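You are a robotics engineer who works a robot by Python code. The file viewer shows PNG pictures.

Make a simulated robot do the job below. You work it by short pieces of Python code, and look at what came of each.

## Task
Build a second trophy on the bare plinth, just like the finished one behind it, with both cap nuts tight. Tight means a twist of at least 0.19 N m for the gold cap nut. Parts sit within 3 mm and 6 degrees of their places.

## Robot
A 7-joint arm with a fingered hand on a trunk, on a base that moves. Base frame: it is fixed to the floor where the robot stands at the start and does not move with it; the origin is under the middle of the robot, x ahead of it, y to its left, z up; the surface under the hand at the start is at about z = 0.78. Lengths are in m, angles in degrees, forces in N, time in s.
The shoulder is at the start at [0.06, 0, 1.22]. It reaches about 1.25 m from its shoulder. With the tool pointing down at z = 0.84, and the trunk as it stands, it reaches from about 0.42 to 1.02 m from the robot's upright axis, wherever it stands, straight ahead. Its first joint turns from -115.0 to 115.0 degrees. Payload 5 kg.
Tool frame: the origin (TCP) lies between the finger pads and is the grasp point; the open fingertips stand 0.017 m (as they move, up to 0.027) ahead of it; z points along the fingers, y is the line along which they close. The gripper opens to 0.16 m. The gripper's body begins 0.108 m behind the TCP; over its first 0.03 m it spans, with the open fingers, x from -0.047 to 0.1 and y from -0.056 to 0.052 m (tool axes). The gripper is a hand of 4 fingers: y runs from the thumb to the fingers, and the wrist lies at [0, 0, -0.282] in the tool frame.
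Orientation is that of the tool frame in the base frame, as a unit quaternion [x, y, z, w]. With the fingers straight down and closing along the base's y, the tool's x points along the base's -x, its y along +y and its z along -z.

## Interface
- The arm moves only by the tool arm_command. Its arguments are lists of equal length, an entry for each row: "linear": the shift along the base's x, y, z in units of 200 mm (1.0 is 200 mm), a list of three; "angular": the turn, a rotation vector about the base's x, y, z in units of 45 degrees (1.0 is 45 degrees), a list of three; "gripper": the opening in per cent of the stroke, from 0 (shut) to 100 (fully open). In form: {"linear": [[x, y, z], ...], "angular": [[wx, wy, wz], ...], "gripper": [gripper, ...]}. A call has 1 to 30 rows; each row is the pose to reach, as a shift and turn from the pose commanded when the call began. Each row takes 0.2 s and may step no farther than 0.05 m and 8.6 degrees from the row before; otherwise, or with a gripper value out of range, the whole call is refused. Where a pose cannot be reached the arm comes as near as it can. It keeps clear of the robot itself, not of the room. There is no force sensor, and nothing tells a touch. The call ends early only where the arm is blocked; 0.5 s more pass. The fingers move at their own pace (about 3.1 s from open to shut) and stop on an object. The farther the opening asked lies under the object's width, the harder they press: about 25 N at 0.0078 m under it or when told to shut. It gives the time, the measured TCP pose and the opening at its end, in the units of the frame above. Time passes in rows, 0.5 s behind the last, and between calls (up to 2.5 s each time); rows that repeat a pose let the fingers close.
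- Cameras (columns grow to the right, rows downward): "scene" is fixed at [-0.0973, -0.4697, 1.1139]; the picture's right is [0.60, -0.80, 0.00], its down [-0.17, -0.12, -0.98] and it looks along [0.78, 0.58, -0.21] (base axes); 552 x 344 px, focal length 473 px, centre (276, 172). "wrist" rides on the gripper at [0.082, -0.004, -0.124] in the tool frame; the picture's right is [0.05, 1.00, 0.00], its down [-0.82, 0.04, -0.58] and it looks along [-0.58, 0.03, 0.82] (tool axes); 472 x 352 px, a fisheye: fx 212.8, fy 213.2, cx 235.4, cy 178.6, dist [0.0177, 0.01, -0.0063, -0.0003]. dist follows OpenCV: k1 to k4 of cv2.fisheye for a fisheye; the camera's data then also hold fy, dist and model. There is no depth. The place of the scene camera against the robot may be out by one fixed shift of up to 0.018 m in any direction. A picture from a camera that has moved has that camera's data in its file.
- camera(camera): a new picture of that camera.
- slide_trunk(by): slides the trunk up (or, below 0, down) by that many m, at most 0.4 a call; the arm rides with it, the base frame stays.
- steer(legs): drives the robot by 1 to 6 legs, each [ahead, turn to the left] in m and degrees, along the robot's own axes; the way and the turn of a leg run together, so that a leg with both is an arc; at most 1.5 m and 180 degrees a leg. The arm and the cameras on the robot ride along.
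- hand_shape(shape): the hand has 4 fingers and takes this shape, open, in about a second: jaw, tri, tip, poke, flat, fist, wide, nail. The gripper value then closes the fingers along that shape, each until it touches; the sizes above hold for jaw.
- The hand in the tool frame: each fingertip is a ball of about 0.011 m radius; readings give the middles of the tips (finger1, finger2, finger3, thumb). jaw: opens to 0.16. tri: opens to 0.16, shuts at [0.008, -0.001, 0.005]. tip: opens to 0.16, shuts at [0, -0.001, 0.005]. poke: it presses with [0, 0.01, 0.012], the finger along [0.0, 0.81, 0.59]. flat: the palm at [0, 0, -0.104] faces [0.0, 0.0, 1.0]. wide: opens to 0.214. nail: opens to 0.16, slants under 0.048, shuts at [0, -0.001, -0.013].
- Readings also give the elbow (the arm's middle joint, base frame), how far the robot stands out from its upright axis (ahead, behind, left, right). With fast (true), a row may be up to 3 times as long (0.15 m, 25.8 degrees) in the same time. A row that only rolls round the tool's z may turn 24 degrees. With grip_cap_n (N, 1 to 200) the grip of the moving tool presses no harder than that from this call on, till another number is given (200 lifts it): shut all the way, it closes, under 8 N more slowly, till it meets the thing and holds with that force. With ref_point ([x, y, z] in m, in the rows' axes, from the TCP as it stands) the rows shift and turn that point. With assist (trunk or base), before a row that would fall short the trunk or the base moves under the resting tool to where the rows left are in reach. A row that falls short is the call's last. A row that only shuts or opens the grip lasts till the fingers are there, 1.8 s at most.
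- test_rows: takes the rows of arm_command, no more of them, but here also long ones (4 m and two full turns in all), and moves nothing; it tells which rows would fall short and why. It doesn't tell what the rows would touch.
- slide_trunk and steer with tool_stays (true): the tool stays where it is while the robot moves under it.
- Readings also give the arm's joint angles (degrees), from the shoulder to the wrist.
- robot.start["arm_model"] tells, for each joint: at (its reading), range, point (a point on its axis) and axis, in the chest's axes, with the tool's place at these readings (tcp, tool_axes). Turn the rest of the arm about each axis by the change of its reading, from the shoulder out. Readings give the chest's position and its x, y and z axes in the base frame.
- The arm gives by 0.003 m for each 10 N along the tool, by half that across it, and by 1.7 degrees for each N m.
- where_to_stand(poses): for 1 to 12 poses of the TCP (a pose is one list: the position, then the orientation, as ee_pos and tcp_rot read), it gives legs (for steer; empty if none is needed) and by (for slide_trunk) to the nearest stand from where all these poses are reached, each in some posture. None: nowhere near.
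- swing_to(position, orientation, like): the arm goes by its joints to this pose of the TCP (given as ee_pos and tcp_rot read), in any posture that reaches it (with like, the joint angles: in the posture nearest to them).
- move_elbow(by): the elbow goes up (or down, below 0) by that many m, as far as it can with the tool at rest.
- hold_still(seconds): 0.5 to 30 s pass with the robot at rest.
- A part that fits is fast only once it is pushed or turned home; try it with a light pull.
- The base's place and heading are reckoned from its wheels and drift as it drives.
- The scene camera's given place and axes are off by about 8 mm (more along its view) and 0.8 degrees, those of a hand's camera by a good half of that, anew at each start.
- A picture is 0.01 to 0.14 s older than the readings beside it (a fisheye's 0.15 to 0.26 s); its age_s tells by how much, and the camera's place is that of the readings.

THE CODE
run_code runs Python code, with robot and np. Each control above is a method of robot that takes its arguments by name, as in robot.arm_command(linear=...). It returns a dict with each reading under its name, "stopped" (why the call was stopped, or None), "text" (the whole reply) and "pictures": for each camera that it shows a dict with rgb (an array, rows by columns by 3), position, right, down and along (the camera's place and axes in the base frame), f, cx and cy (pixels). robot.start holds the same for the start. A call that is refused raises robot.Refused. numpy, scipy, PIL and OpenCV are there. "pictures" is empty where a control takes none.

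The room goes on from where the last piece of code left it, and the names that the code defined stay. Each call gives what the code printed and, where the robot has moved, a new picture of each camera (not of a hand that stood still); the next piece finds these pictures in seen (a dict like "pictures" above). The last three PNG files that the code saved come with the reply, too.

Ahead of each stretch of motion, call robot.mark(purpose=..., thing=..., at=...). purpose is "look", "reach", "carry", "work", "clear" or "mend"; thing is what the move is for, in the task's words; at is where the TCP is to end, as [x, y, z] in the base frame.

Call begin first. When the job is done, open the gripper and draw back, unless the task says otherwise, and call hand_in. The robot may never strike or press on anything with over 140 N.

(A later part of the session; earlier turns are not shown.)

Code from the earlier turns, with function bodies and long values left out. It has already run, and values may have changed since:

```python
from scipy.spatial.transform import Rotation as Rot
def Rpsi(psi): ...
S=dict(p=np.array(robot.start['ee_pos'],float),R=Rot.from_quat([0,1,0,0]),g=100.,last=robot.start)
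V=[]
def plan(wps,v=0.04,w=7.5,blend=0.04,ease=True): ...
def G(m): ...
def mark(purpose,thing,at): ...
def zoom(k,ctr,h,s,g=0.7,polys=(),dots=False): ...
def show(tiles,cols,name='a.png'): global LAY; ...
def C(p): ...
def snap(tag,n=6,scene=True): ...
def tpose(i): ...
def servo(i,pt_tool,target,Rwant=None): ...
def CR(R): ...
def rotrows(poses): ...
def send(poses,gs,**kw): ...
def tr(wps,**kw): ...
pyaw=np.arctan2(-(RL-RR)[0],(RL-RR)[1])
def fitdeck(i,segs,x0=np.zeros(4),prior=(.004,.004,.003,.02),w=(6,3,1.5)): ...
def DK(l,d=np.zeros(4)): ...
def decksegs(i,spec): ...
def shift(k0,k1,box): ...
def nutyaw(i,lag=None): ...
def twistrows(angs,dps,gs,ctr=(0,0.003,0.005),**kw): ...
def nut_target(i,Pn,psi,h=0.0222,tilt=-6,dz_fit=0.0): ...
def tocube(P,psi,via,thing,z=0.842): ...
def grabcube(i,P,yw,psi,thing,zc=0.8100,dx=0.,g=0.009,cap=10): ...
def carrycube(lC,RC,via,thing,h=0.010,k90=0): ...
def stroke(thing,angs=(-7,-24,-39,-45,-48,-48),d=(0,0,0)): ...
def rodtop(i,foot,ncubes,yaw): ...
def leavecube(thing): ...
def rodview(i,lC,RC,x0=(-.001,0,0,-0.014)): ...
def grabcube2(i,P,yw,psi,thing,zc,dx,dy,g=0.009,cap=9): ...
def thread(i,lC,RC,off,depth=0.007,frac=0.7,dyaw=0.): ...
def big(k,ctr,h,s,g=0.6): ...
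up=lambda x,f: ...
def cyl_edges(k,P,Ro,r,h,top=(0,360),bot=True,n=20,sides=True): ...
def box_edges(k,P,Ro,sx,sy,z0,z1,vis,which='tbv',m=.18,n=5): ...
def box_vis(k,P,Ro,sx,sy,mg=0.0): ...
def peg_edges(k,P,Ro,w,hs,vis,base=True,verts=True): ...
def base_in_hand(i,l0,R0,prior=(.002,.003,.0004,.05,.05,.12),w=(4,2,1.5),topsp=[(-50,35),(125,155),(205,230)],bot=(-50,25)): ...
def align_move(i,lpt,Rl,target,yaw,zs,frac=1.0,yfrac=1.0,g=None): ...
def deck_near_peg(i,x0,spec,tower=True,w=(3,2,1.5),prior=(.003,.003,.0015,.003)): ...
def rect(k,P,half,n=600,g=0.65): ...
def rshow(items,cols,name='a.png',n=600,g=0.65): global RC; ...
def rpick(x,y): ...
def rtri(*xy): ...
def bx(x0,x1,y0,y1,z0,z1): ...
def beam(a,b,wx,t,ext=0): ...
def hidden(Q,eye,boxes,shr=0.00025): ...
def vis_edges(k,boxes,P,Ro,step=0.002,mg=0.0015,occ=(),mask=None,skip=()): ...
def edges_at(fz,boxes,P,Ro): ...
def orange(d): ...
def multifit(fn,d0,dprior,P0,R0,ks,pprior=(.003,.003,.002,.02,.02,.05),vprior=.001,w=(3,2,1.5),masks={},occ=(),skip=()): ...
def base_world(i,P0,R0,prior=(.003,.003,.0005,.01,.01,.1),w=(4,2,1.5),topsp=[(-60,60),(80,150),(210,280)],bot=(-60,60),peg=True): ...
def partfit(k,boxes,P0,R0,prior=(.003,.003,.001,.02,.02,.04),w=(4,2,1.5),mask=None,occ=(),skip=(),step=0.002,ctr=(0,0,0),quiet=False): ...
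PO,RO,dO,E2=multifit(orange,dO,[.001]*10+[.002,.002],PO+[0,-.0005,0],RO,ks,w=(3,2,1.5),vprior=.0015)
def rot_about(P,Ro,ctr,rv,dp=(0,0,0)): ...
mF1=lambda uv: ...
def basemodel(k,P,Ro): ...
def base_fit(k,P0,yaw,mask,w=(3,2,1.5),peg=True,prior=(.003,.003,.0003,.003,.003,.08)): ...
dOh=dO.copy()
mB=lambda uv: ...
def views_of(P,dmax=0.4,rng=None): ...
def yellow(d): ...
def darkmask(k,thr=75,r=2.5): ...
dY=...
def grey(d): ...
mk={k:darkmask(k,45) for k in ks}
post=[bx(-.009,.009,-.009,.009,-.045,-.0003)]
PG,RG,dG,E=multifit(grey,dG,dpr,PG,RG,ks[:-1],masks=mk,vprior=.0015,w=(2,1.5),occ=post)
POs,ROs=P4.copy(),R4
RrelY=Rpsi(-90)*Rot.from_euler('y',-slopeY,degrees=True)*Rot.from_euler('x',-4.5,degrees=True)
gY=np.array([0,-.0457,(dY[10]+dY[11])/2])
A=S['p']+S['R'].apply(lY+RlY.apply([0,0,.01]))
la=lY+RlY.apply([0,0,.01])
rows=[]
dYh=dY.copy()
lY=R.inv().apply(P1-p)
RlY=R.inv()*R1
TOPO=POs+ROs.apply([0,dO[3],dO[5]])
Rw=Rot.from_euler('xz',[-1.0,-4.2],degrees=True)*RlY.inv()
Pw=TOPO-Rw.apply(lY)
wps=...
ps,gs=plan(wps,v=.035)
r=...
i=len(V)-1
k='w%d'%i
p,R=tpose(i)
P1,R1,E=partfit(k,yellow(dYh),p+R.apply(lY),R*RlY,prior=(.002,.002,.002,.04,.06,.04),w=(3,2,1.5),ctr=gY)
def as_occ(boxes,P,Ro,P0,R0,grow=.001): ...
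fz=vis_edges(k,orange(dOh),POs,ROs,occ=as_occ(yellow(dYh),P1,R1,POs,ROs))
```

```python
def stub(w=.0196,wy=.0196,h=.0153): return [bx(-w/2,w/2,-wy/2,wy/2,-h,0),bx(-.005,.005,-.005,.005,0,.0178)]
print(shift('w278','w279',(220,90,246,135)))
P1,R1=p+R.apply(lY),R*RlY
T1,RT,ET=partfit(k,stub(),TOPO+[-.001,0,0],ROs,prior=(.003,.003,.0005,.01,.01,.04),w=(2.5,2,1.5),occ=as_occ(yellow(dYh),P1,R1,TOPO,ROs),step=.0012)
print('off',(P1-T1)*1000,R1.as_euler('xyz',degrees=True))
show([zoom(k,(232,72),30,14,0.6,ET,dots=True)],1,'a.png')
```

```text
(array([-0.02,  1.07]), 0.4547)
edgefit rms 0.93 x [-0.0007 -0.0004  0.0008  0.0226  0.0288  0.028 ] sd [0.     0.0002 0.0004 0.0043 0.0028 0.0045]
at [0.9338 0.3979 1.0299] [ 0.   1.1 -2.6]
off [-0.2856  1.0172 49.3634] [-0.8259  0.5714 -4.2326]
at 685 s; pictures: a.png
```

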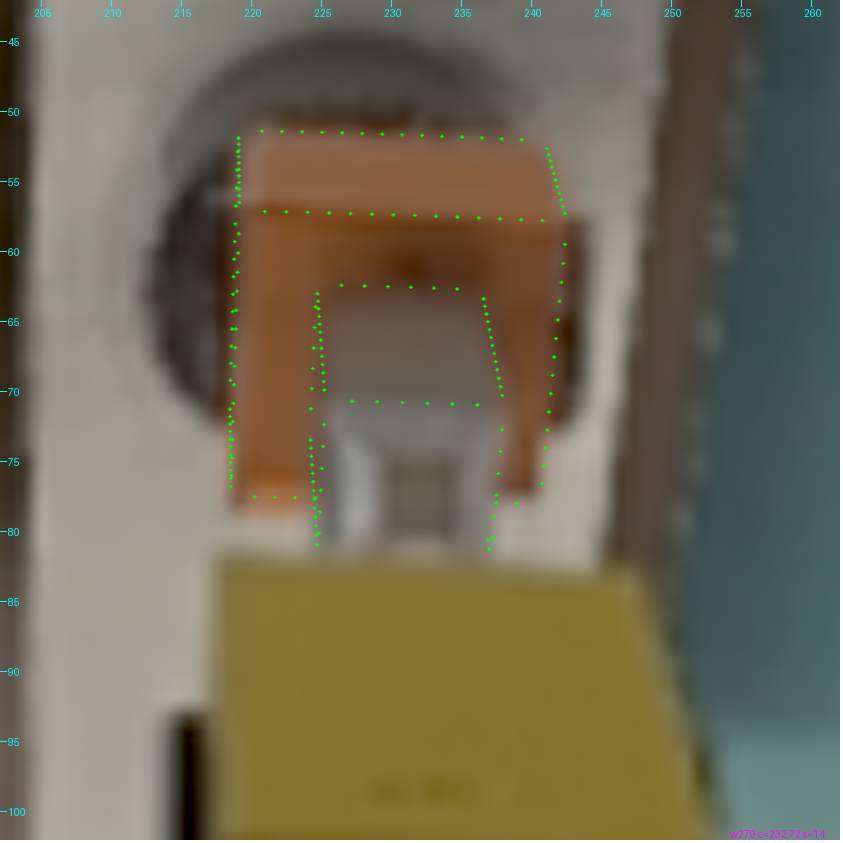

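```python
def align2(i,lpt,Rl,target,Rt,zs,frac=1.0,g=None,dxy=None):
    p,R=tpose(i); rv=(Rt*(R*Rl).inv()).as_rotvec()*frac; Rn=Rot.from_rotvec(rv)*S['R']
    off=p+R.apply(lpt)-target; print('offset mm',(off*1000).round(1),'turn',np.degrees(rv).round(1))
    P_=S['p']+S['R'].apply(lpt)-off-Rn.apply(lpt); dxy=dxy or [(0,0)]*len(zs)
    send([(P_+[d[0],d[1],z],Rn) for z,d in zip(zs,dxy)],[S['g'] if g is None else g]*len(zs))
align2(279,lY,RlY,T1+[-.0003,0,0],Rot.from_euler('xyz',[-.8,0,-3.2],degrees=True),[.043,.034,.026,.0205,.0195,.0195])
v=snap('yellow at tip',8,False); i=len(V)-1; k='w%d'%i
p,R=tpose(i); P1,R1=p+R.apply(lY),R*RlY
T1,RT,ET=partfit(k,stub(),T1,RT,prior=(.003,.003,.0005,.01,.01,.02),w=(3,2,1.5),occ=as_occ(yellow(dYh),P1,R1,T1,RT),step=.0012)
print('off',(P1-T1)*1000,R1.as_euler('xyz',degrees=True))
E=edges_at(vis_edges(k,yellow(dYh),P1,R1),yellow(dYh),P1,R1)
show([zoom(k,(230,140),110,4,0.7,E),zoom(k,(232,82),34,13,0.6,ET+E,dots=True)[:880,:880]],2,'a.png')
```

```text
offset mm [ 0.   1.  49.4] turn [-0.  -0.6  1. ]
V280 yellow at tip: tp=[0.9287 0.3528 1.0827] cam-cmd=[1.3 1.2 0.6] read-cmd=[2.1 1.3 0.4] dR=[0.08 0.17 0.1 ] op=0.0117 J=[-23.2, 61.9, 14.0, 61.0, -31.5, 67.4, 46.9]
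   tips=[[29.7, 15.4, 4.2], [0.7, 15.1, 5.9], [-29.0, 15.5, 5.9], [0.1, -16.2, 3.6]]
edgefit rms 0.89 x [ 0.0005 -0.0007  0.0005 -0.0047 -0.0083  0.0078] sd [0.0001 0.0002 0.0004 0.0059 0.004  0.0073]
at [0.9343 0.3972 1.0304] [-0.2  0.7 -2.1]
off [-1.7171 -0.0963 20.0424] [-0.8154 -0.1918 -3.321 ]
at 687 s; pictures: scene, wrist, a.png
```

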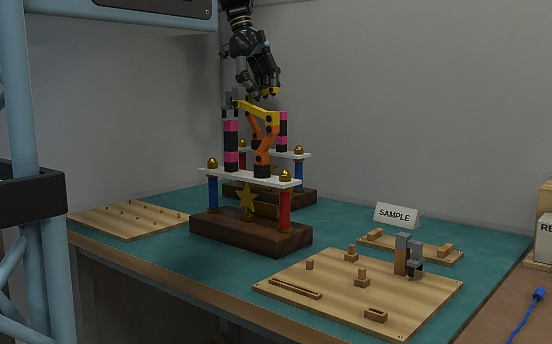

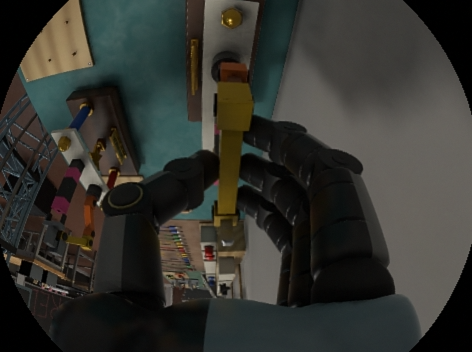

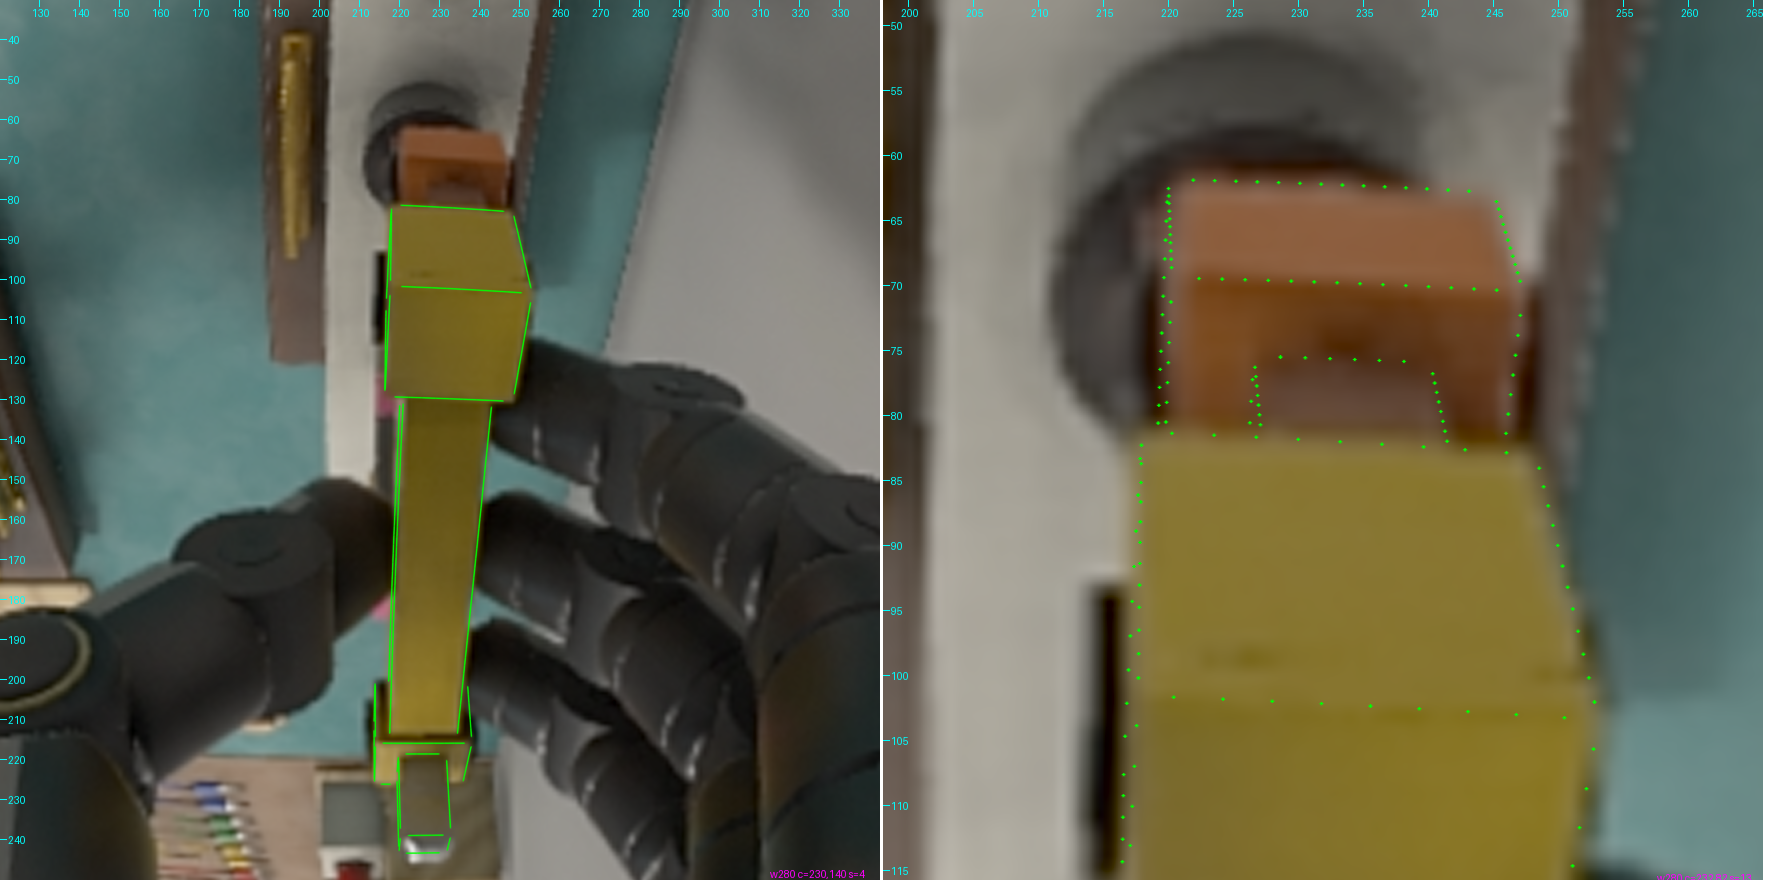

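```python
align2(280,lY,RlY,T1+[-.0002,0,0],Rot.from_euler('xyz',[-.8,0,-3.0],degrees=True),[.0195,.016,.012,.008,.006,.006])
v=snap('yellow on peg',8,False); i=len(V)-1; k='w%d'%i
p,R=tpose(i); P1,R1=p+R.apply(lY),R*RlY
T1,RT,ET=partfit(k,stub(),T1,RT,prior=(.003,.003,.0005,.01,.01,.02),w=(3,2,1.5),occ=as_occ(yellow(dYh),P1,R1,T1,RT),step=.0012)
print('off',(P1-T1)*1000,R1.as_euler('xyz',degrees=True))
E=edges_at(vis_edges(k,yellow(dYh),P1,R1),yellow(dYh),P1,R1)
show([zoom(k,(230,140),110,4,0.7,E),zoom(k,(232,82),34,13,0.6,ET+E,dots=True)[:880,:880]],2,'a.png')
```

```text
offset mm [-1.5 -0.1 20. ] turn [0.  0.2 0.3]
V281 yellow on peg: tp=[0.9315 0.3523 1.067 ] cam-cmd=[ 2.2  0.7 -1. ] read-cmd=[ 2.1  2.6 -0.6] dR=[ 0.07  0.01 -0.17] op=0.0117 J=[-23.4, 63.1, 13.7, 60.4, -31.5, 66.7, 47.0]
   tips=[[29.7, 15.4, 4.2], [0.7, 15.1, 5.9], [-29.0, 15.5, 5.9], [0.1, -16.2, 3.6]]
edgefit rms 1.20 x [-0.0008  0.0008  0.001   0.0018 -0.0016 -0.0501] sd [0.0001 0.0002 0.0005 0.0054 0.0061 0.0047]
at [0.9335 0.3979 1.0314] [-0.1  0.6 -5. ]
off [ 1.8339 -1.3156  3.4452] [-0.801  -0.1596 -3.2631]
at 688 s; pictures: scene, wrist, a.png
```

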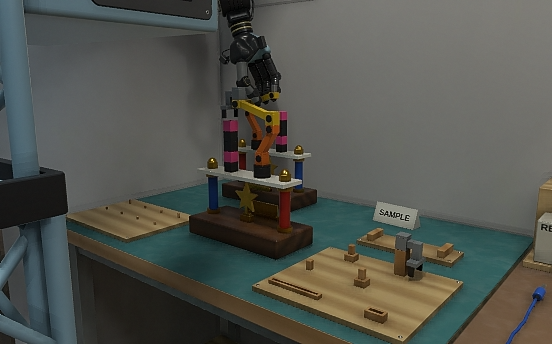

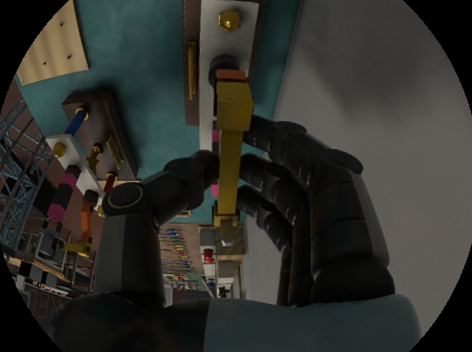

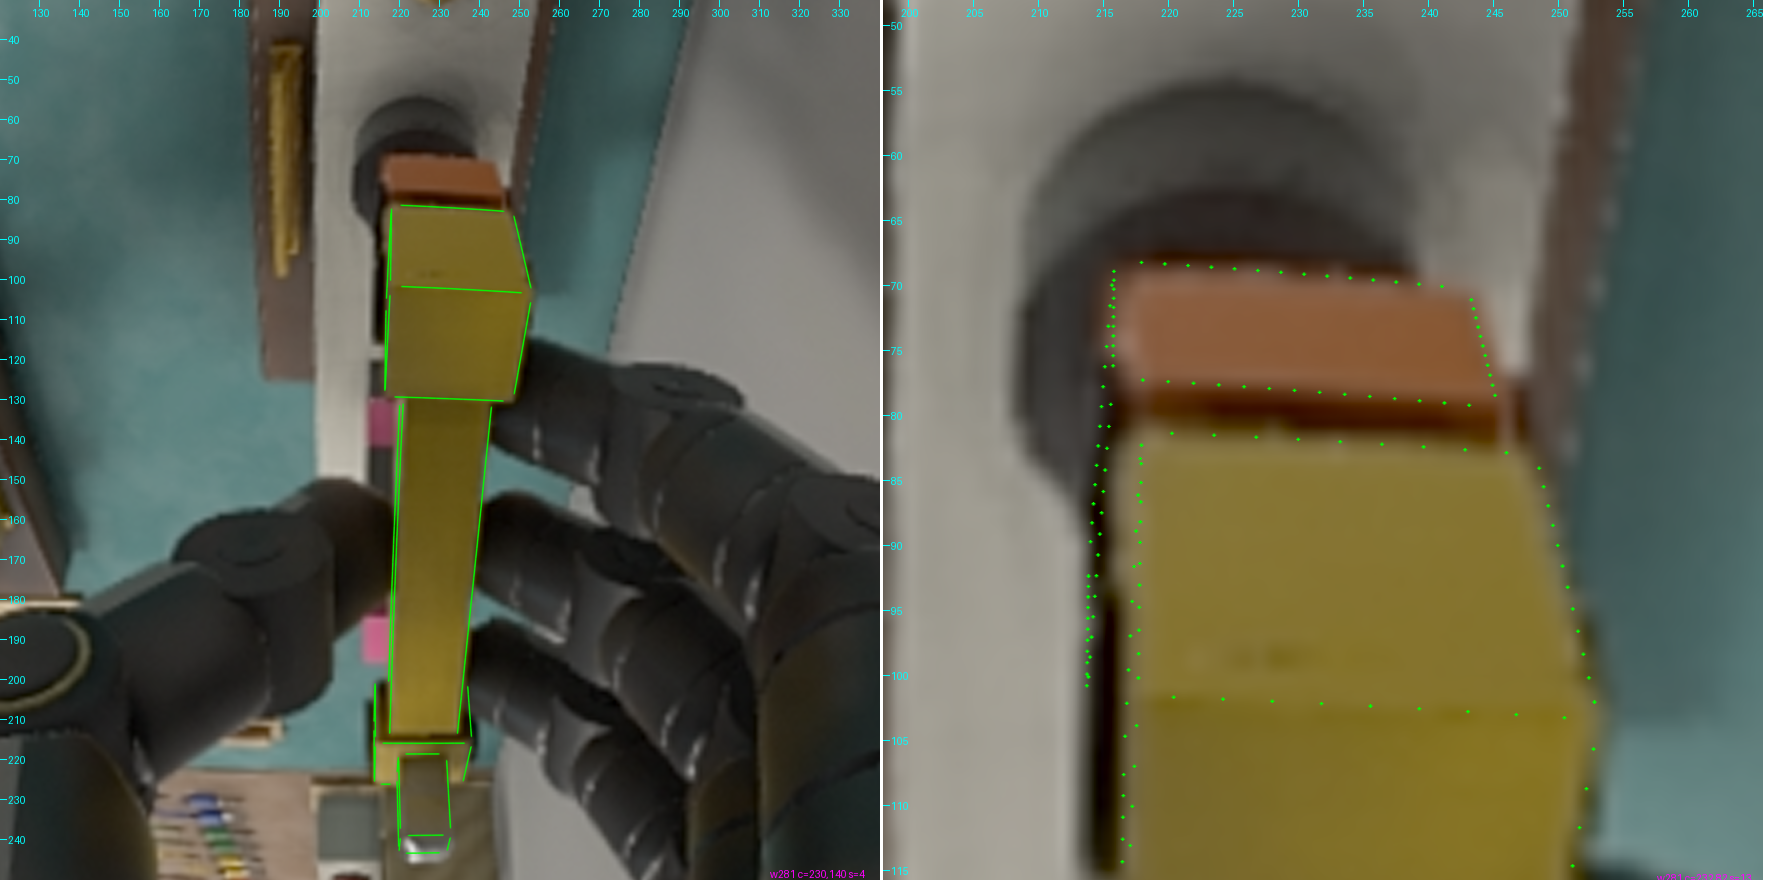

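```python
mark('work','yellow link',[0.931,0.353,1.061])
P_=S['p'].copy(); R_=S['R']
send([(P_+[-.0007,0,-z],R_) for z in (.003,.006,.0075,.0075)],[G(.002)]*4)
v=snap('yellow down',8,True); i=len(V)-1; k='w%d'%i
p,R=tpose(i); P1,R1=p+R.apply(lY),R*RlY; print(P1)
E=edges_at(vis_edges(k,yellow(dYh),P1,R1),yellow(dYh),P1,R1)
show([zoom(k,(230,140),110,4,0.7,E),zoom(k,(232,82),34,13,0.6)[:880,:880]],2,'a.png')
```

```text
V282 yellow down: tp=[0.9313 0.353  1.0614] cam-cmd=[2.7 1.4 0.9] read-cmd=[2.5 1.9 1.4] dR=[ 0.06  0.29 -0.25] op=0.0118 J=[-23.5, 63.7, 13.6, 60.0, -31.5, 66.7, 46.9]
   tips=[[29.7, 15.4, 4.2], [0.7, 15.1, 5.9], [-29.0, 15.5, 5.9], [0.1, -16.2, 3.6]]
[0.9351 0.3973 1.0292]
at 689 s; pictures: scene, wrist, a.png
```

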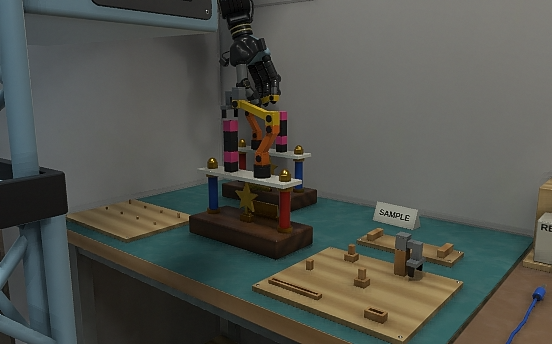

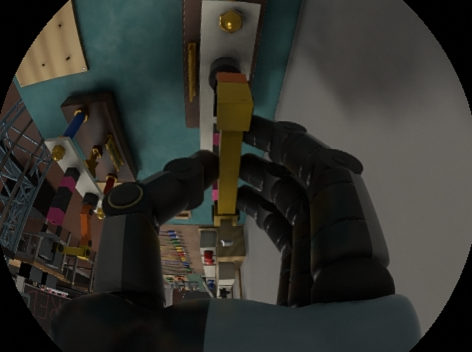

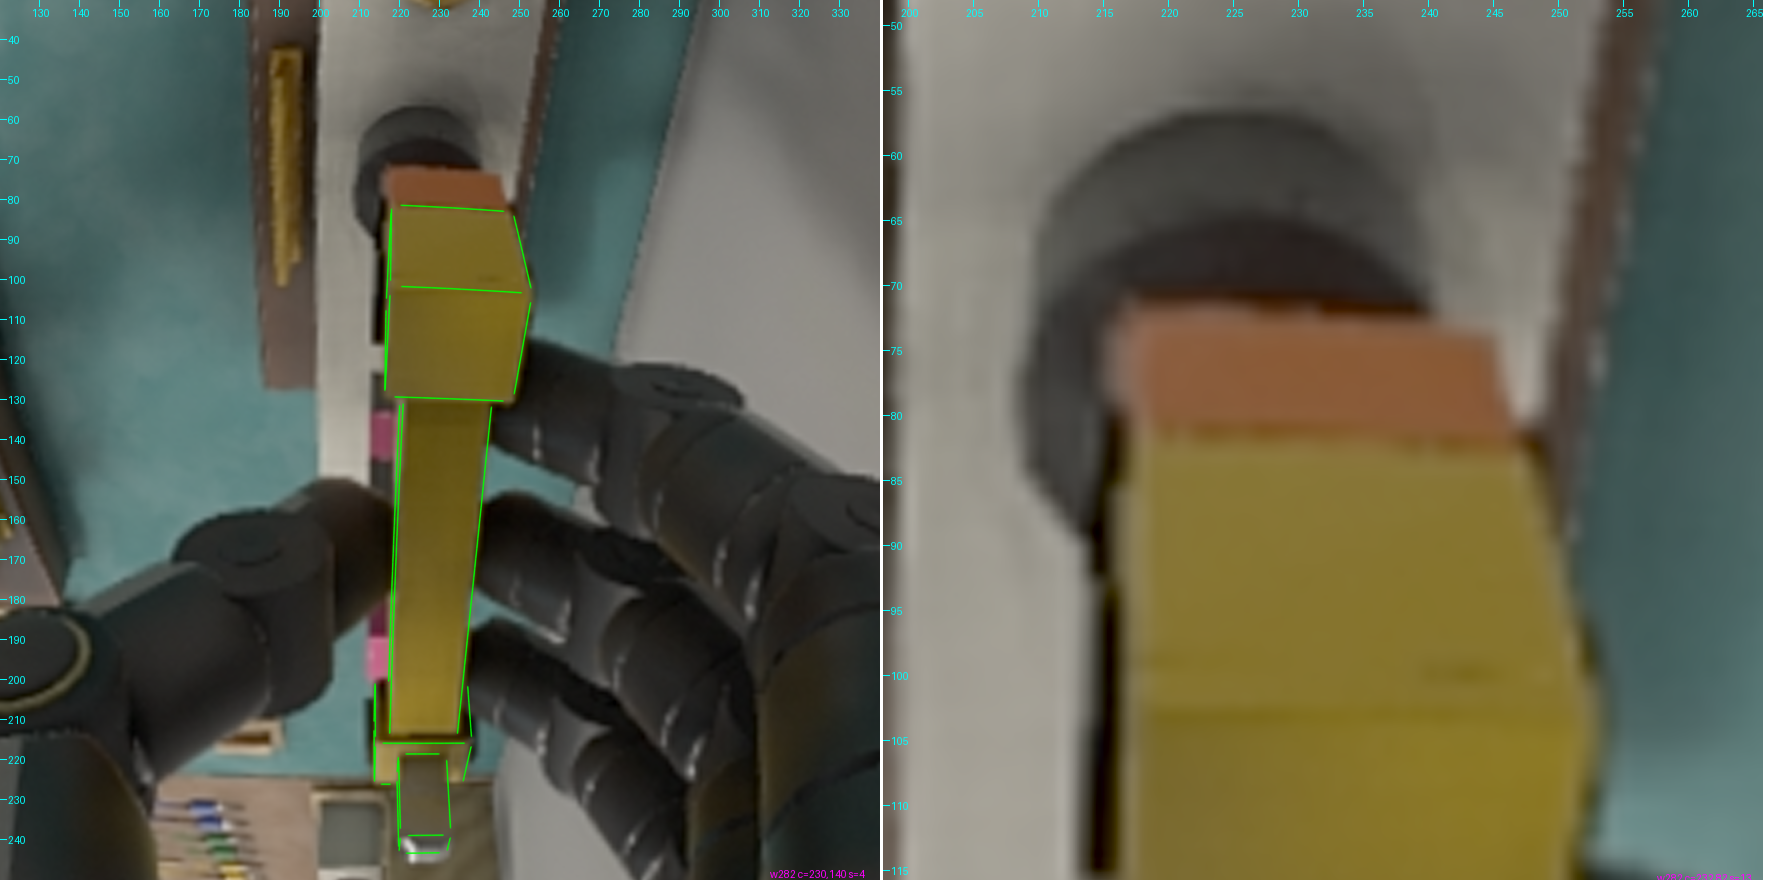

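```python
def deckfit(k,x0,segs,prior=(.003,.003,.0005,.02),w=(4,2,1.5)):
    x,E=fitdeck(int(k[1:]),segs,x0=x0,prior=prior,w=w); return x,E
def todeck(P,x): return Rot.from_euler('z',-(pyaw+x[3])).apply(np.array(P)-DK([0,0,0],x))
segs=decksegs(282,[('-x',-.12,.115),('+x',.035,.115)])
xd,Ed=deckfit('w282',np.array([.0004,0,-.0005,-.016]),segs)
print('deck yaw',np.degrees(pyaw+xd[3]))
print('hub',todeck(P1,xd)*1000,'far',todeck(P1+R1.apply([0,-dY[3],dY[5]]),xd)*1000)
show([zoom('w282',(230,120),118,4,0.7,Ed+E,dots=True)],1,'a.png')
```

```text
edgefit rms 0.71 x [-0.0025  0.0002  0.0004 -0.0186] sd [0.0002 0.003  0.0004 0.001 ]
deck yaw -3.73309980455655
hub [  1.0586  73.4275 106.9324] far [  1.7596 -17.2203 154.4176]
at 689 s; pictures: a.png
```

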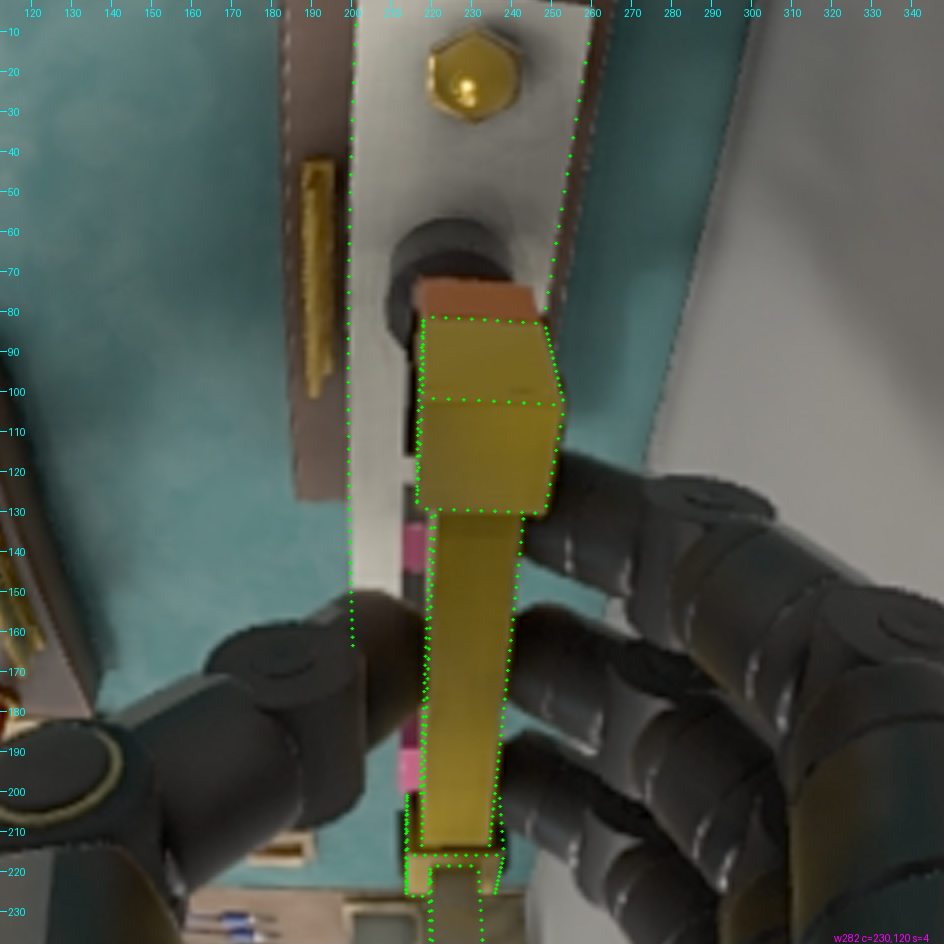

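```python
P_=S['p'].copy(); R_=S['R']
mark('clear','yellow link',[0.93,0.353,1.13])
send([(P_+[-.001,-.0005,z],R_) for z in (.0005,.0005,.001,.008,.03,.055,.068,.068)],[G(.010),G(.020),G(.032),G(.038),G(.040),G(.040),G(.040),G(.040)])
v=snap('yellow left',8,True); i=len(V)-1; k='w%d'%i
P5,R5,E=partfit(k,yellow(dYh),P1+[0,-.002,0],Rot.from_euler('xz',[2.5,-3.5],degrees=True),prior=(.003,.004,.001,.06,.03,.04),w=(7,4,2,1.5))
show([zoom(k,(230,120),88,5,0.7,E),zoom('s%d'%i,(255,118),44,10,0.7,edges_at(vis_edges('s%d'%i,yellow(dYh),P5,R5),yellow(dYh),P5,R5),dots=True)],2,'a.png')
```

```text
V283 yellow left: tp=[0.93   0.3517 1.128 ] cam-cmd=[ 2.4  0.6 -0.5] read-cmd=[ 3.4  1.7 -1.6] dR=[-0.09  0.31 -0.06] op=0.0404 J=[-22.5, 59.5, 15.4, 60.3, -31.6, 71.0, 45.8]
   tips=[[30.1, 29.8, 6.4], [-0.7, 29.5, 5.8], [-29.6, 30.1, 4.4], [-0.1, -32.2, 3.4]]
edgefit rms 1.08 x [-0.0015  0.0032  0.0023  0.0217  0.0078  0.0099] sd [0.0001 0.0003 0.0005 0.0045 0.003  0.0011]
at [0.9336 0.3984 1.0315] [ 3.7  0.5 -2.9]
at 693 s; pictures: scene, wrist, a.png
```

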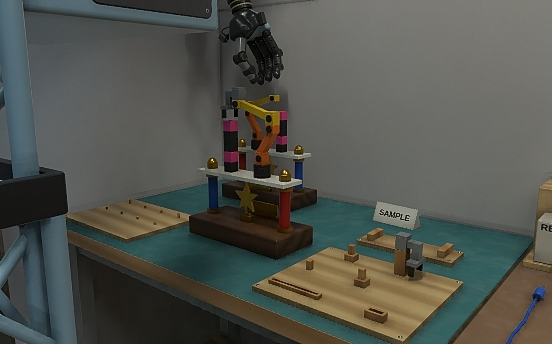

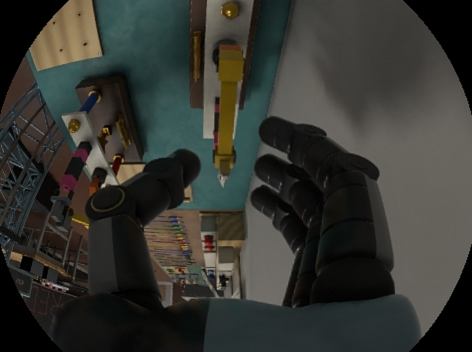

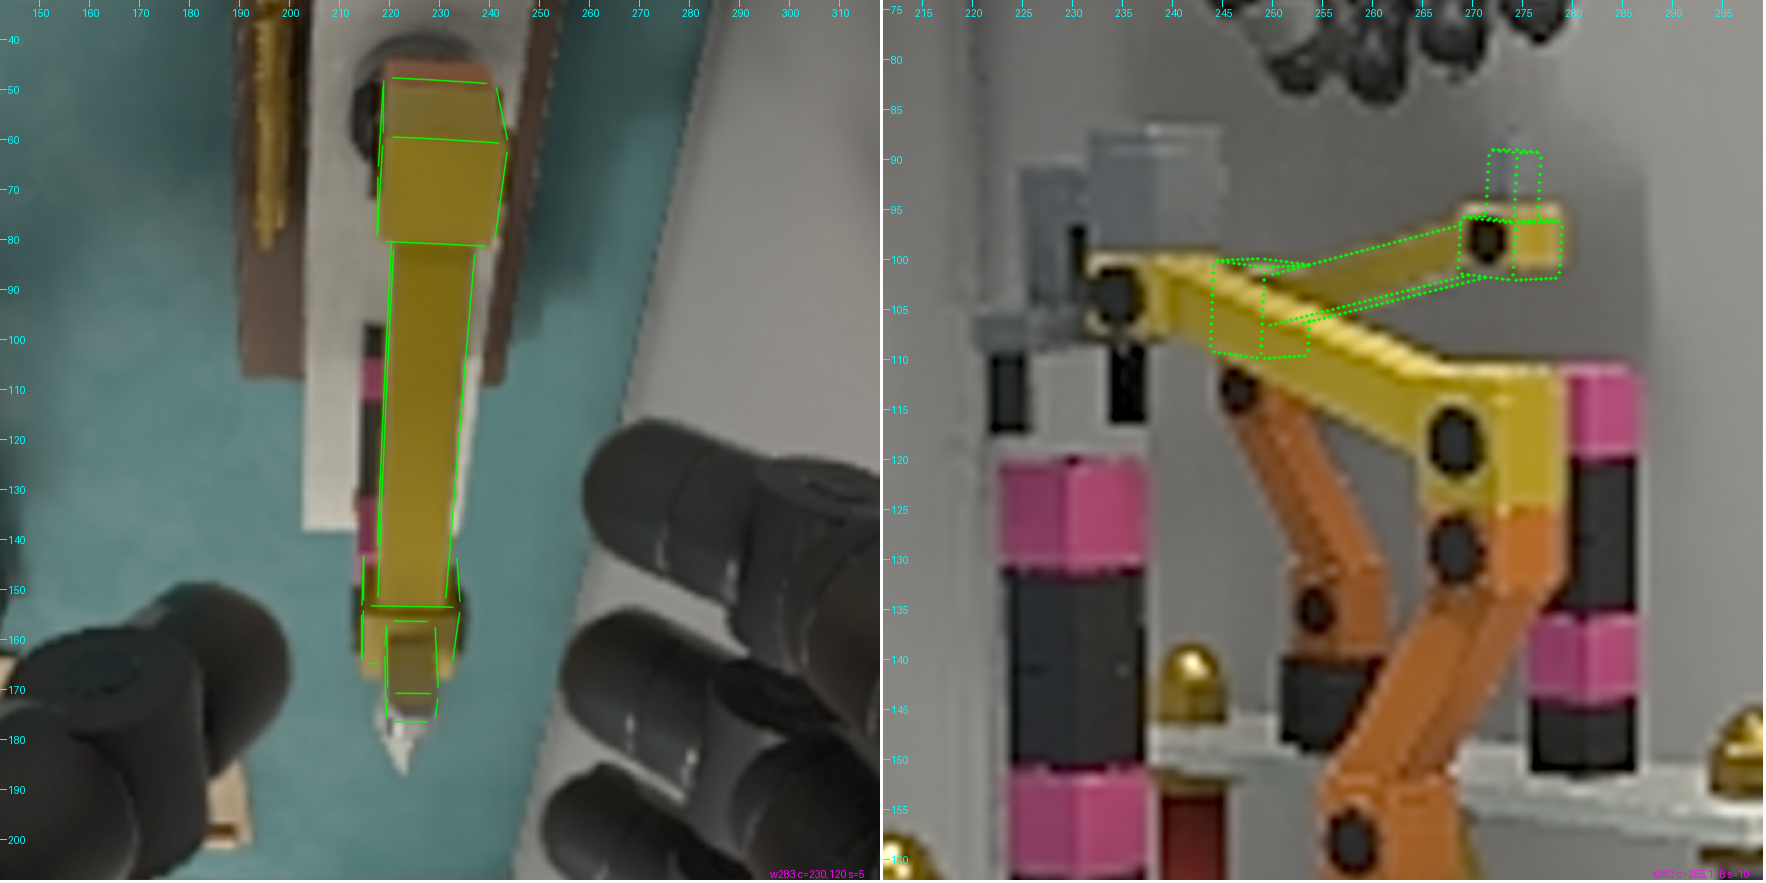

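```python
P5,R5,E=partfit(k,yellow(dYh),np.array([0.9336,0.3978,1.0295]),Rot.from_euler('xz',[1.2,-3.0],degrees=True),prior=(.003,.002,.001,.03,.03,.04),w=(2.5,2,1.5))
PYs,RYs=P5.copy(),R5
t1=zoom(k,(230,120),88,5,0.7,E)
Ps=np.array([0.635,0.16,1.03])
for q in views_of(Ps,.40): print(q)
show([t1],1,'b.png')
```

```text
edgefit rms 1.11 x [-0.     -0.001   0.0014 -0.0071  0.0064  0.0004] sd [0.0001 0.0002 0.0004 0.0036 0.003  0.0011]
at [0.9336 0.3968 1.0309] [ 0.8  0.3 -3. ]
('w0', 0.252, [350.0, 104.0], [0.59, 0.03, 1.241])
('w1', 0.286, [422.0, 59.0], [0.511, -0.008, 1.226])
('w202', 0.351, [426.0, 180.0], [0.945, 0.16, 1.195])
('w203', 0.349, [431.0, 287.0], [0.98, 0.148, 1.08])
('w227', 0.35, [442.0, 258.0], [0.981, 0.152, 1.083])
('w228', 0.359, [426.0, 286.0], [0.991, 0.161, 1.07])
('w229', 0.36, [425.0, 286.0], [0.992, 0.161, 1.069])
('w230', 0.359, [428.0, 287.0], [0.992, 0.163, 1.065])
at 693 s; pictures: b.png
```

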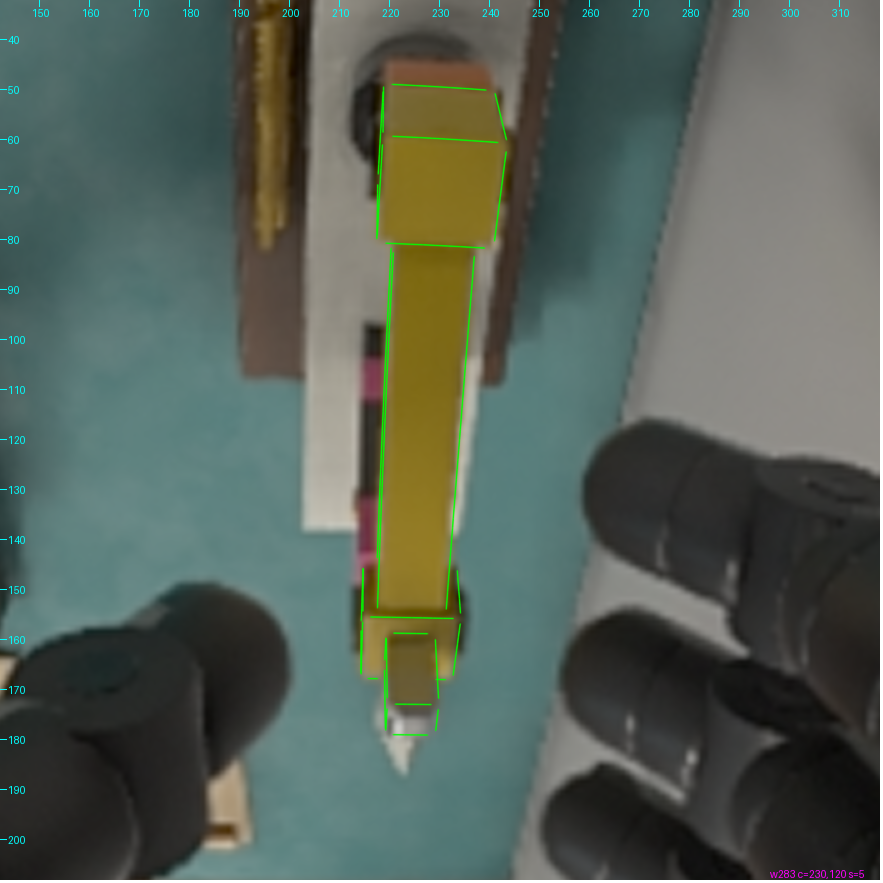

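```python
RrelG=Rpsi(-90)*Rot.from_euler('y',-16,degrees=True)*Rot.from_euler('x',-5,degrees=True)
gG=np.array([0,-.003,.0200]); pinch=np.array([0,.0015,.005])
RgG=RG*RrelG; PgG=PG+[0,0,.001]+RG.apply(gG)-RgG.apply(pinch); print(PgG)
wps=[([0.90,0.32,1.15],None,None),([0.84,0.10,1.14],None,None),([0.78,-0.14,1.07],CR(RgG),None),(C(PgG+[.004,0,.10]),None,G(.042)),(C(PgG+[0,0,.042]),None,None)]
print(tr(wps))
mark('reach','grey gripper',PgG)
ps,gs=plan(wps); send(ps+[ps[-1]],gs+[gs[-1]])
v=snap('over grey',8,True); i=len(V)-1; k='w%d'%i
fz=vis_edges(k,grey(dG),PG,RG,occ=post)
show([zoom(k,PG+[0,-.01,.005],50,9,0.6,edges_at(fz,grey(dG),PG,RG),dots=True)],1,'a.png')
```

```text
[ 0.6398 -0.1933  0.8568]
every row is in reach (21 rows)
V284 over grey: tp=[ 0.6368 -0.1923  0.8972] cam-cmd=[ 1.   2.5 -2.1] read-cmd=[ 0.9  3.6 -1.2] dR=[0.02 0.43 0.2 ] op=0.0421 J=[-7.6, 56.1, -24.6, 126.6, -48.1, -8.9, 44.0]
   tips=[[29.7, 30.6, 5.8], [0.7, 31.5, 6.3], [-30.0, 31.9, 5.5], [-0.7, -32.1, 4.5]]
at 697 s; pictures: scene, wrist, a.png
```

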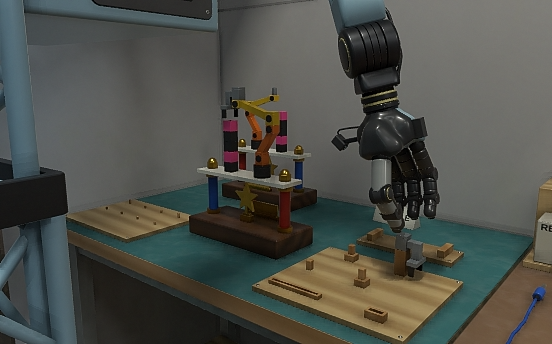

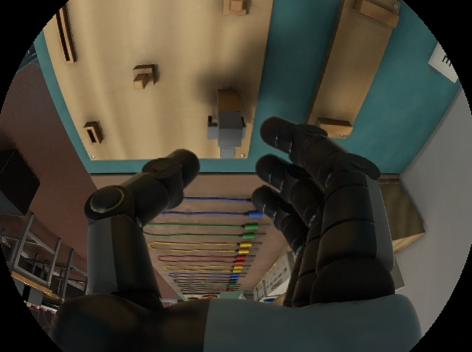

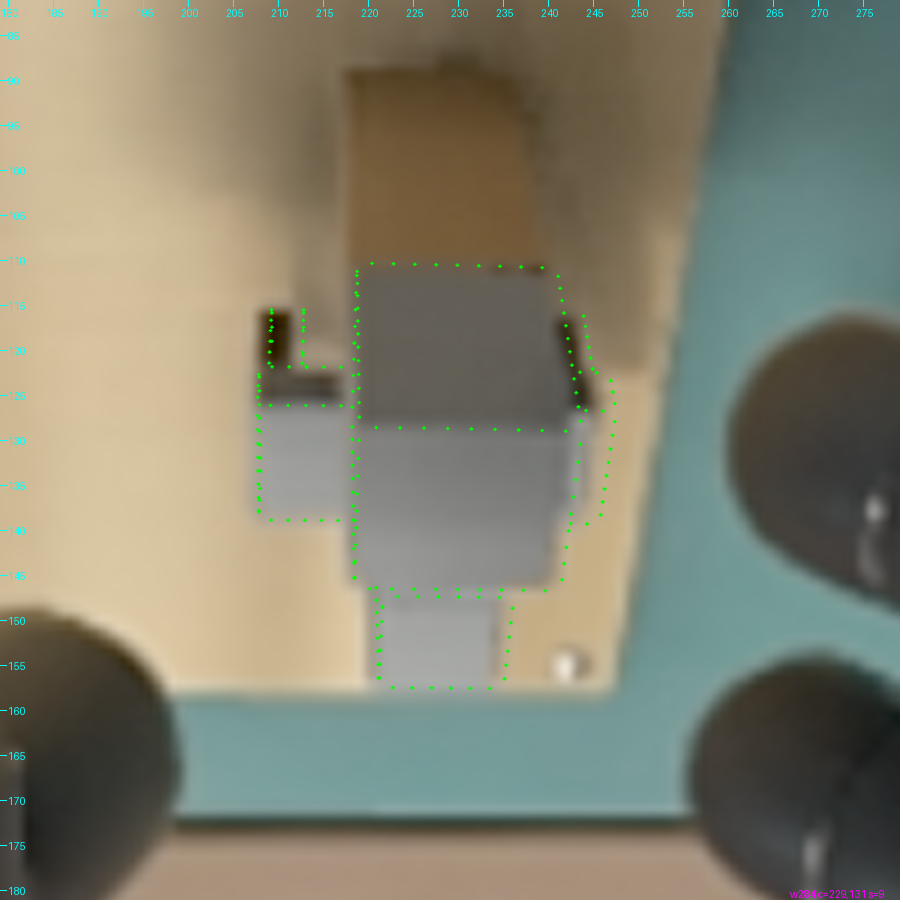

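```python
ks=['w16','w17','w1','w247','w248','w267','w268','w284']; mk['w284']=darkmask('w284',45)
d1=dG.copy(); d1[7]=.0392; d1[0]=.01975; d1[1]=.01975; d1[2]=.0262
PG,RG,dG,E=multifit(grey,d1,[.0001,.0001,.0004,.001,.0005,.001,.001,.001,.001,.001,.001,.001],PG+[-.0005,0,.0005],RG,ks,masks=mk,vprior=.0015,w=(2,1.5),occ=post)
P1,R1,E=partfit('w284',grey(dG),PG,RG,prior=(.002,.002,.0007,.01,.01,.03),w=(2.5,2,1.5),ctr=gG,occ=post,step=.0015)
pc,Rc=servo(284,pinch,P1+R1.apply(gG),RG*RrelG); print(pc-S['p'],(Rc*S['R'].inv()).as_rotvec(degrees=True))
t1=zoom('w284',(229,131),45,10,0.6,E,dots=True)
ps,gs=plan([(np.r_[pc[:2],pc[2]+.025],Rc,G(.038)),(pc+[0,0,.010],None,G(.034)),(pc,None,G(.030))],v=0.016)
send(ps+[ps[-1]],gs+[G(.030)])
v=snap('at grey',8,False); i=len(V)-1; k='w%d'%i
P1,R1,E=partfit(k,grey(dG),P1,R1,prior=(.002,.002,.002,.005,.01,.02),w=(4,2,1.5),ctr=gG,occ=post,step=.0015,mask=lambda uv:uv[:,0]<247)
p,R=tpose(i); print('grip point in tool',R.inv().apply(P1+R1.apply(gG)-p)*1000,(R.inv()*R1*RrelG).as_rotvec(degrees=True))
show([t1,zoom(k,(230,158),50,9,0.6,E,dots=True)],2,'a.png')
```

```text
P [ 0.6413 -0.1906  0.8324] rot [ 1.9  0.1 -2.5] d [ 19.9  19.8  26.4  25.6  13.6  18.3 -11.3  40.7  17.3   7.3   9.7  18.4]
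{'w16': [-0.4, 1.2, 0.2], 'w17': [0.0, -0.2, 0.0], 'w1': [0.2, 0.4, 0.3], 'w247': [1.2, -1.6, -1.3], 'w248': [-1.7, -0.5, 0.5], 'w267': [0.5, -0.5, 0.7], 'w268': [0.5, 0.7, -0.3], 'w284': [-0.3, 0.5, 0.2]}
edgefit rms 1.01 x [-0.0003  0.0003 -0.0001 -0.0028  0.0013 -0.0076] sd [0.     0.0002 0.0003 0.002  0.0015 0.002 ]
at [ 0.641  -0.1903  0.8323] [ 1.7  0.2 -3. ]
[ 0.0022 -0.0004 -0.0403] [-0.0119 -0.1999 -0.2159]
V285 at grey: tp=[ 0.6391 -0.1939  0.8582] cam-cmd=[ 1.   1.3 -0.8] read-cmd=[ 1.9  2.6 -0.5] dR=[ 0.16  0.62 -0.  ] op=0.0282 J=[-9.6, 62.3, -26.3, 123.8, -47.5, -12.5, 47.1]
   tips=[[29.9, 24.4, 6.2], [0.3, 23.9, 6.6], [-29.8, 22.8, 5.1], [0.5, -23.6, 3.7]]
edgefit rms 0.97 x [-0.0003  0.0004  0.0013  0.0035  0.0004  0.0082] sd [0.     0.0002 0.0002 0.002  0.0014 0.0024]
at [ 0.6407 -0.1899  0.8336] [ 1.9  0.2 -2.5]
grip point in tool [1.549  1.0815 4.6133] [-0.1452 -0.0738 -0.2097]
at 699 s; pictures: scene, wrist, a.png
```

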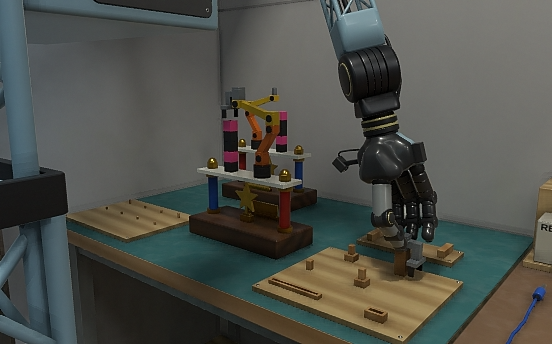

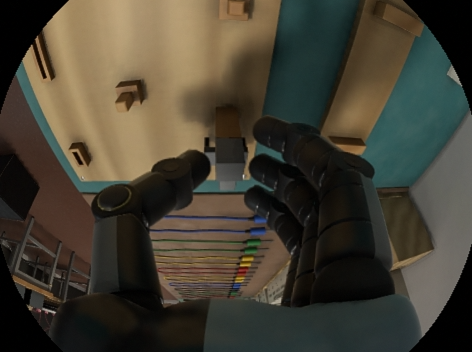

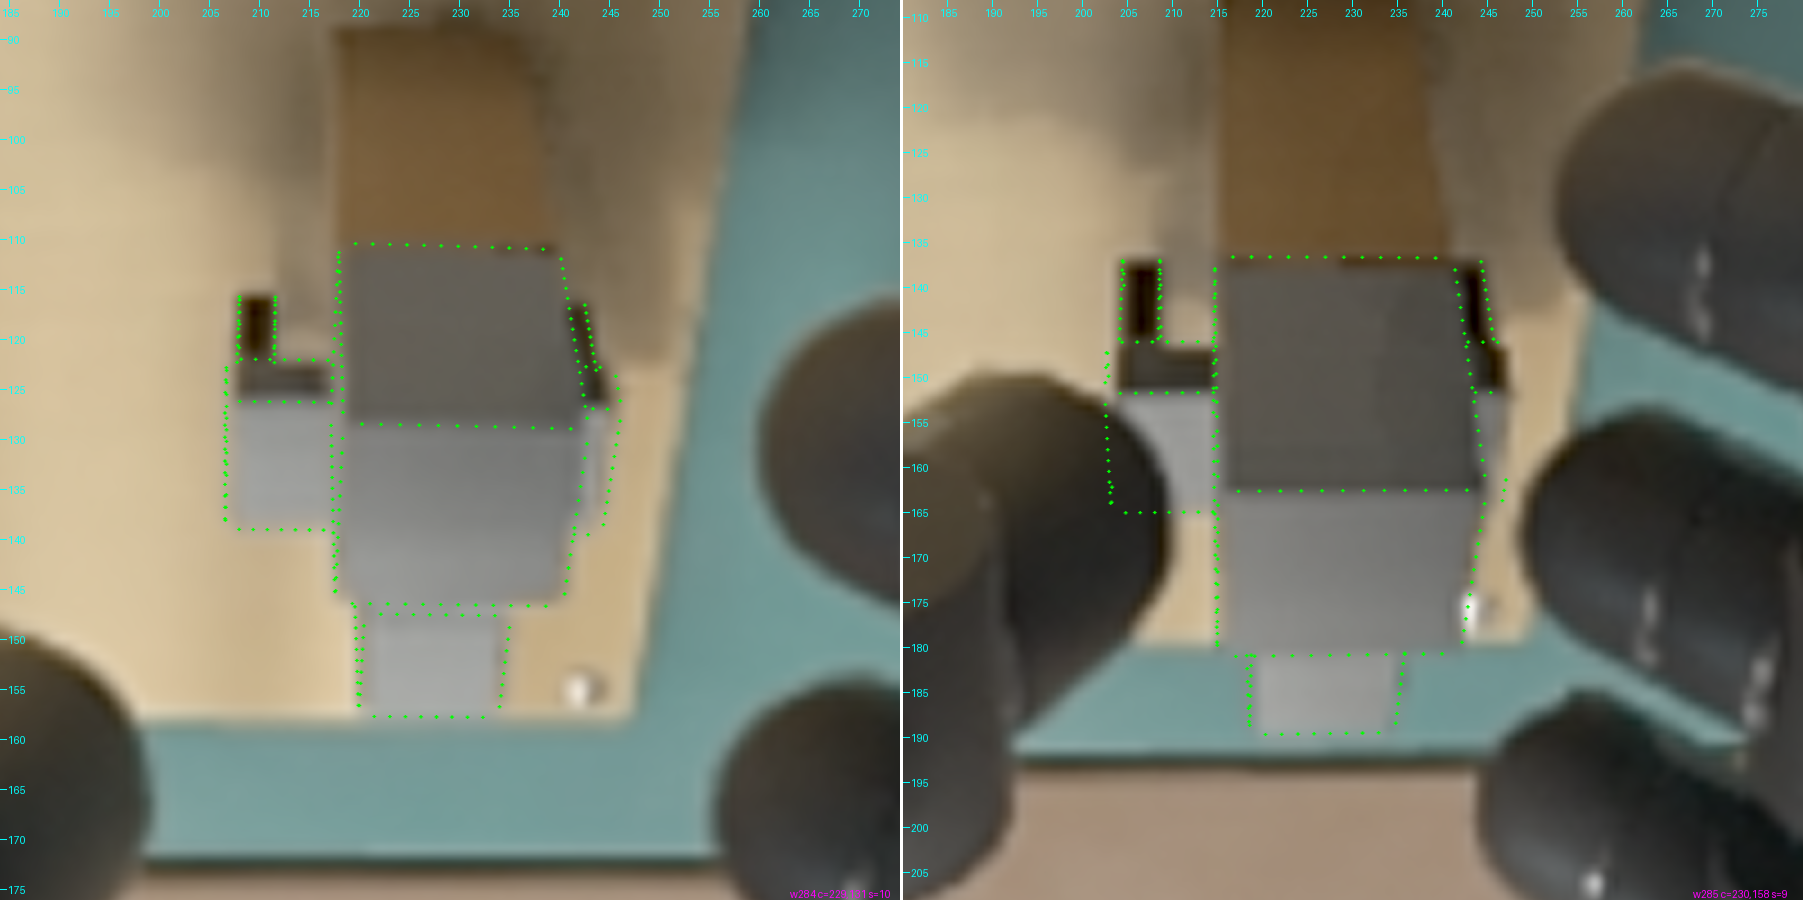

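```python
d_=R.apply([.001,0,.0003]); P_=S['p'].copy(); R_=S['R']
send([(P_+d_,R_),(P_+d_,R_)],[G(.024),G(.009)],grip_cap_n=18)
send([(P_+d_,R_)],[G(.009)])
v=snap('grey pinched',6,False); i=len(V)-1; k='w%d'%i
mG=lambda uv:~((uv[:,0]>231)&(uv[:,1]<147))&(uv[:,0]>211)&(uv[:,0]<247)
P1,R1,E=partfit(k,grey(dG),P1,R1,prior=(.002,.002,.002,.02,.03,.03),w=(3,2,1.5),ctr=gG,occ=post,step=.0015,mask=mG)
p,R=tpose(i); lG=R.inv().apply(P1-p); RlG=R.inv()*R1; print('grip point in tool',R.inv().apply(P1+R1.apply(gG)-p)*1000,(R.inv()*R1*RrelG).as_rotvec(degrees=True))
t1=zoom(k,(230,158),50,9,0.6,E,dots=True)
mark('carry','grey gripper',[0.928,0.304,1.097])
la=lG+RlG.apply([0,0,.01]); A=S['p']+S['R'].apply(la); rows=[]
for a_,z in ((-1.0,.001),(-1.8,.005),(-1.9,.010),(-1.9,.013),(-1.9,.013)):
    Rn=Rot.from_euler('x',a_,degrees=True)*S['R']; rows.append((A+[0,0,z]-Rn.apply(la),Rn))
send(rows,[G(.009)]*len(rows))
v=snap('grey half up',6,True); i=len(V)-1; k='w%d'%i
p,R=tpose(i); P1,R1,E=partfit(k,grey(dG),p+R.apply(lG),R*RlG,prior=(.002,.002,.002,.05,.05,.05),w=(3,2,1.5),ctr=gG,step=.0015,mask=mG)
print('grip point in tool',R.inv().apply(P1+R1.apply(gG)-p)*1000,(R.inv()*R1*RrelG).as_rotvec(degrees=True))
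show([t1,zoom(k,(230,158),50,9,0.6,E,dots=True)],2,'a.png')
```

```text
V286 grey pinched: tp=[ 0.6389 -0.1927  0.8579] cam-cmd=[ 0.8  1.6 -0.6] read-cmd=[ 1.6  3.3 -1. ] dR=[0.   0.58 0.11] op=0.0142 J=[-9.9, 62.4, -26.4, 123.9, -47.3, -12.6, 47.1]
   tips=[[30.4, 8.2, 3.5], [0.7, 19.5, 6.9], [-30.7, 12.5, 3.8], [0.5, -17.8, 3.6]]
edgefit rms 1.12 x [ 0.001   0.0006  0.0016 -0.0008  0.014  -0.0003] sd [0.     0.0003 0.0003 0.0023 0.0029 0.0023]
at [ 0.6414 -0.1893  0.8352] [ 1.9  1.  -2.5]
grip point in tool [0.536  2.441  2.9994] [ 0.7124  0.004  -0.2894]
V287 grey half up: tp=[ 0.6402 -0.1917  0.8725] cam-cmd=[2.  2.2 0.9] read-cmd=[3.2 2.6 1. ] dR=[0.04 0.37 0.15] op=0.0122 J=[-12.6, 61.5, -28.2, 125.1, -45.8, -12.0, 46.7]
   tips=[[29.8, 10.1, 3.9], [0.7, 19.5, 6.9], [-31.0, 11.6, 5.0], [0.5, -17.8, 3.6]]
edgefit rms 1.12 x [ 0.0006 -0.0008 -0.0011  0.0436  0.0731  0.0002] sd [0.     0.0003 0.0003 0.0027 0.0036 0.0028]
at [ 0.6419 -0.189   0.8488] [ 2.3  5.  -2.3]
grip point in tool [0.0632 2.9552 4.3383] [ 4.8339  2.4152 -1.289 ]
at 702 s; pictures: scene, wrist, a.png
```

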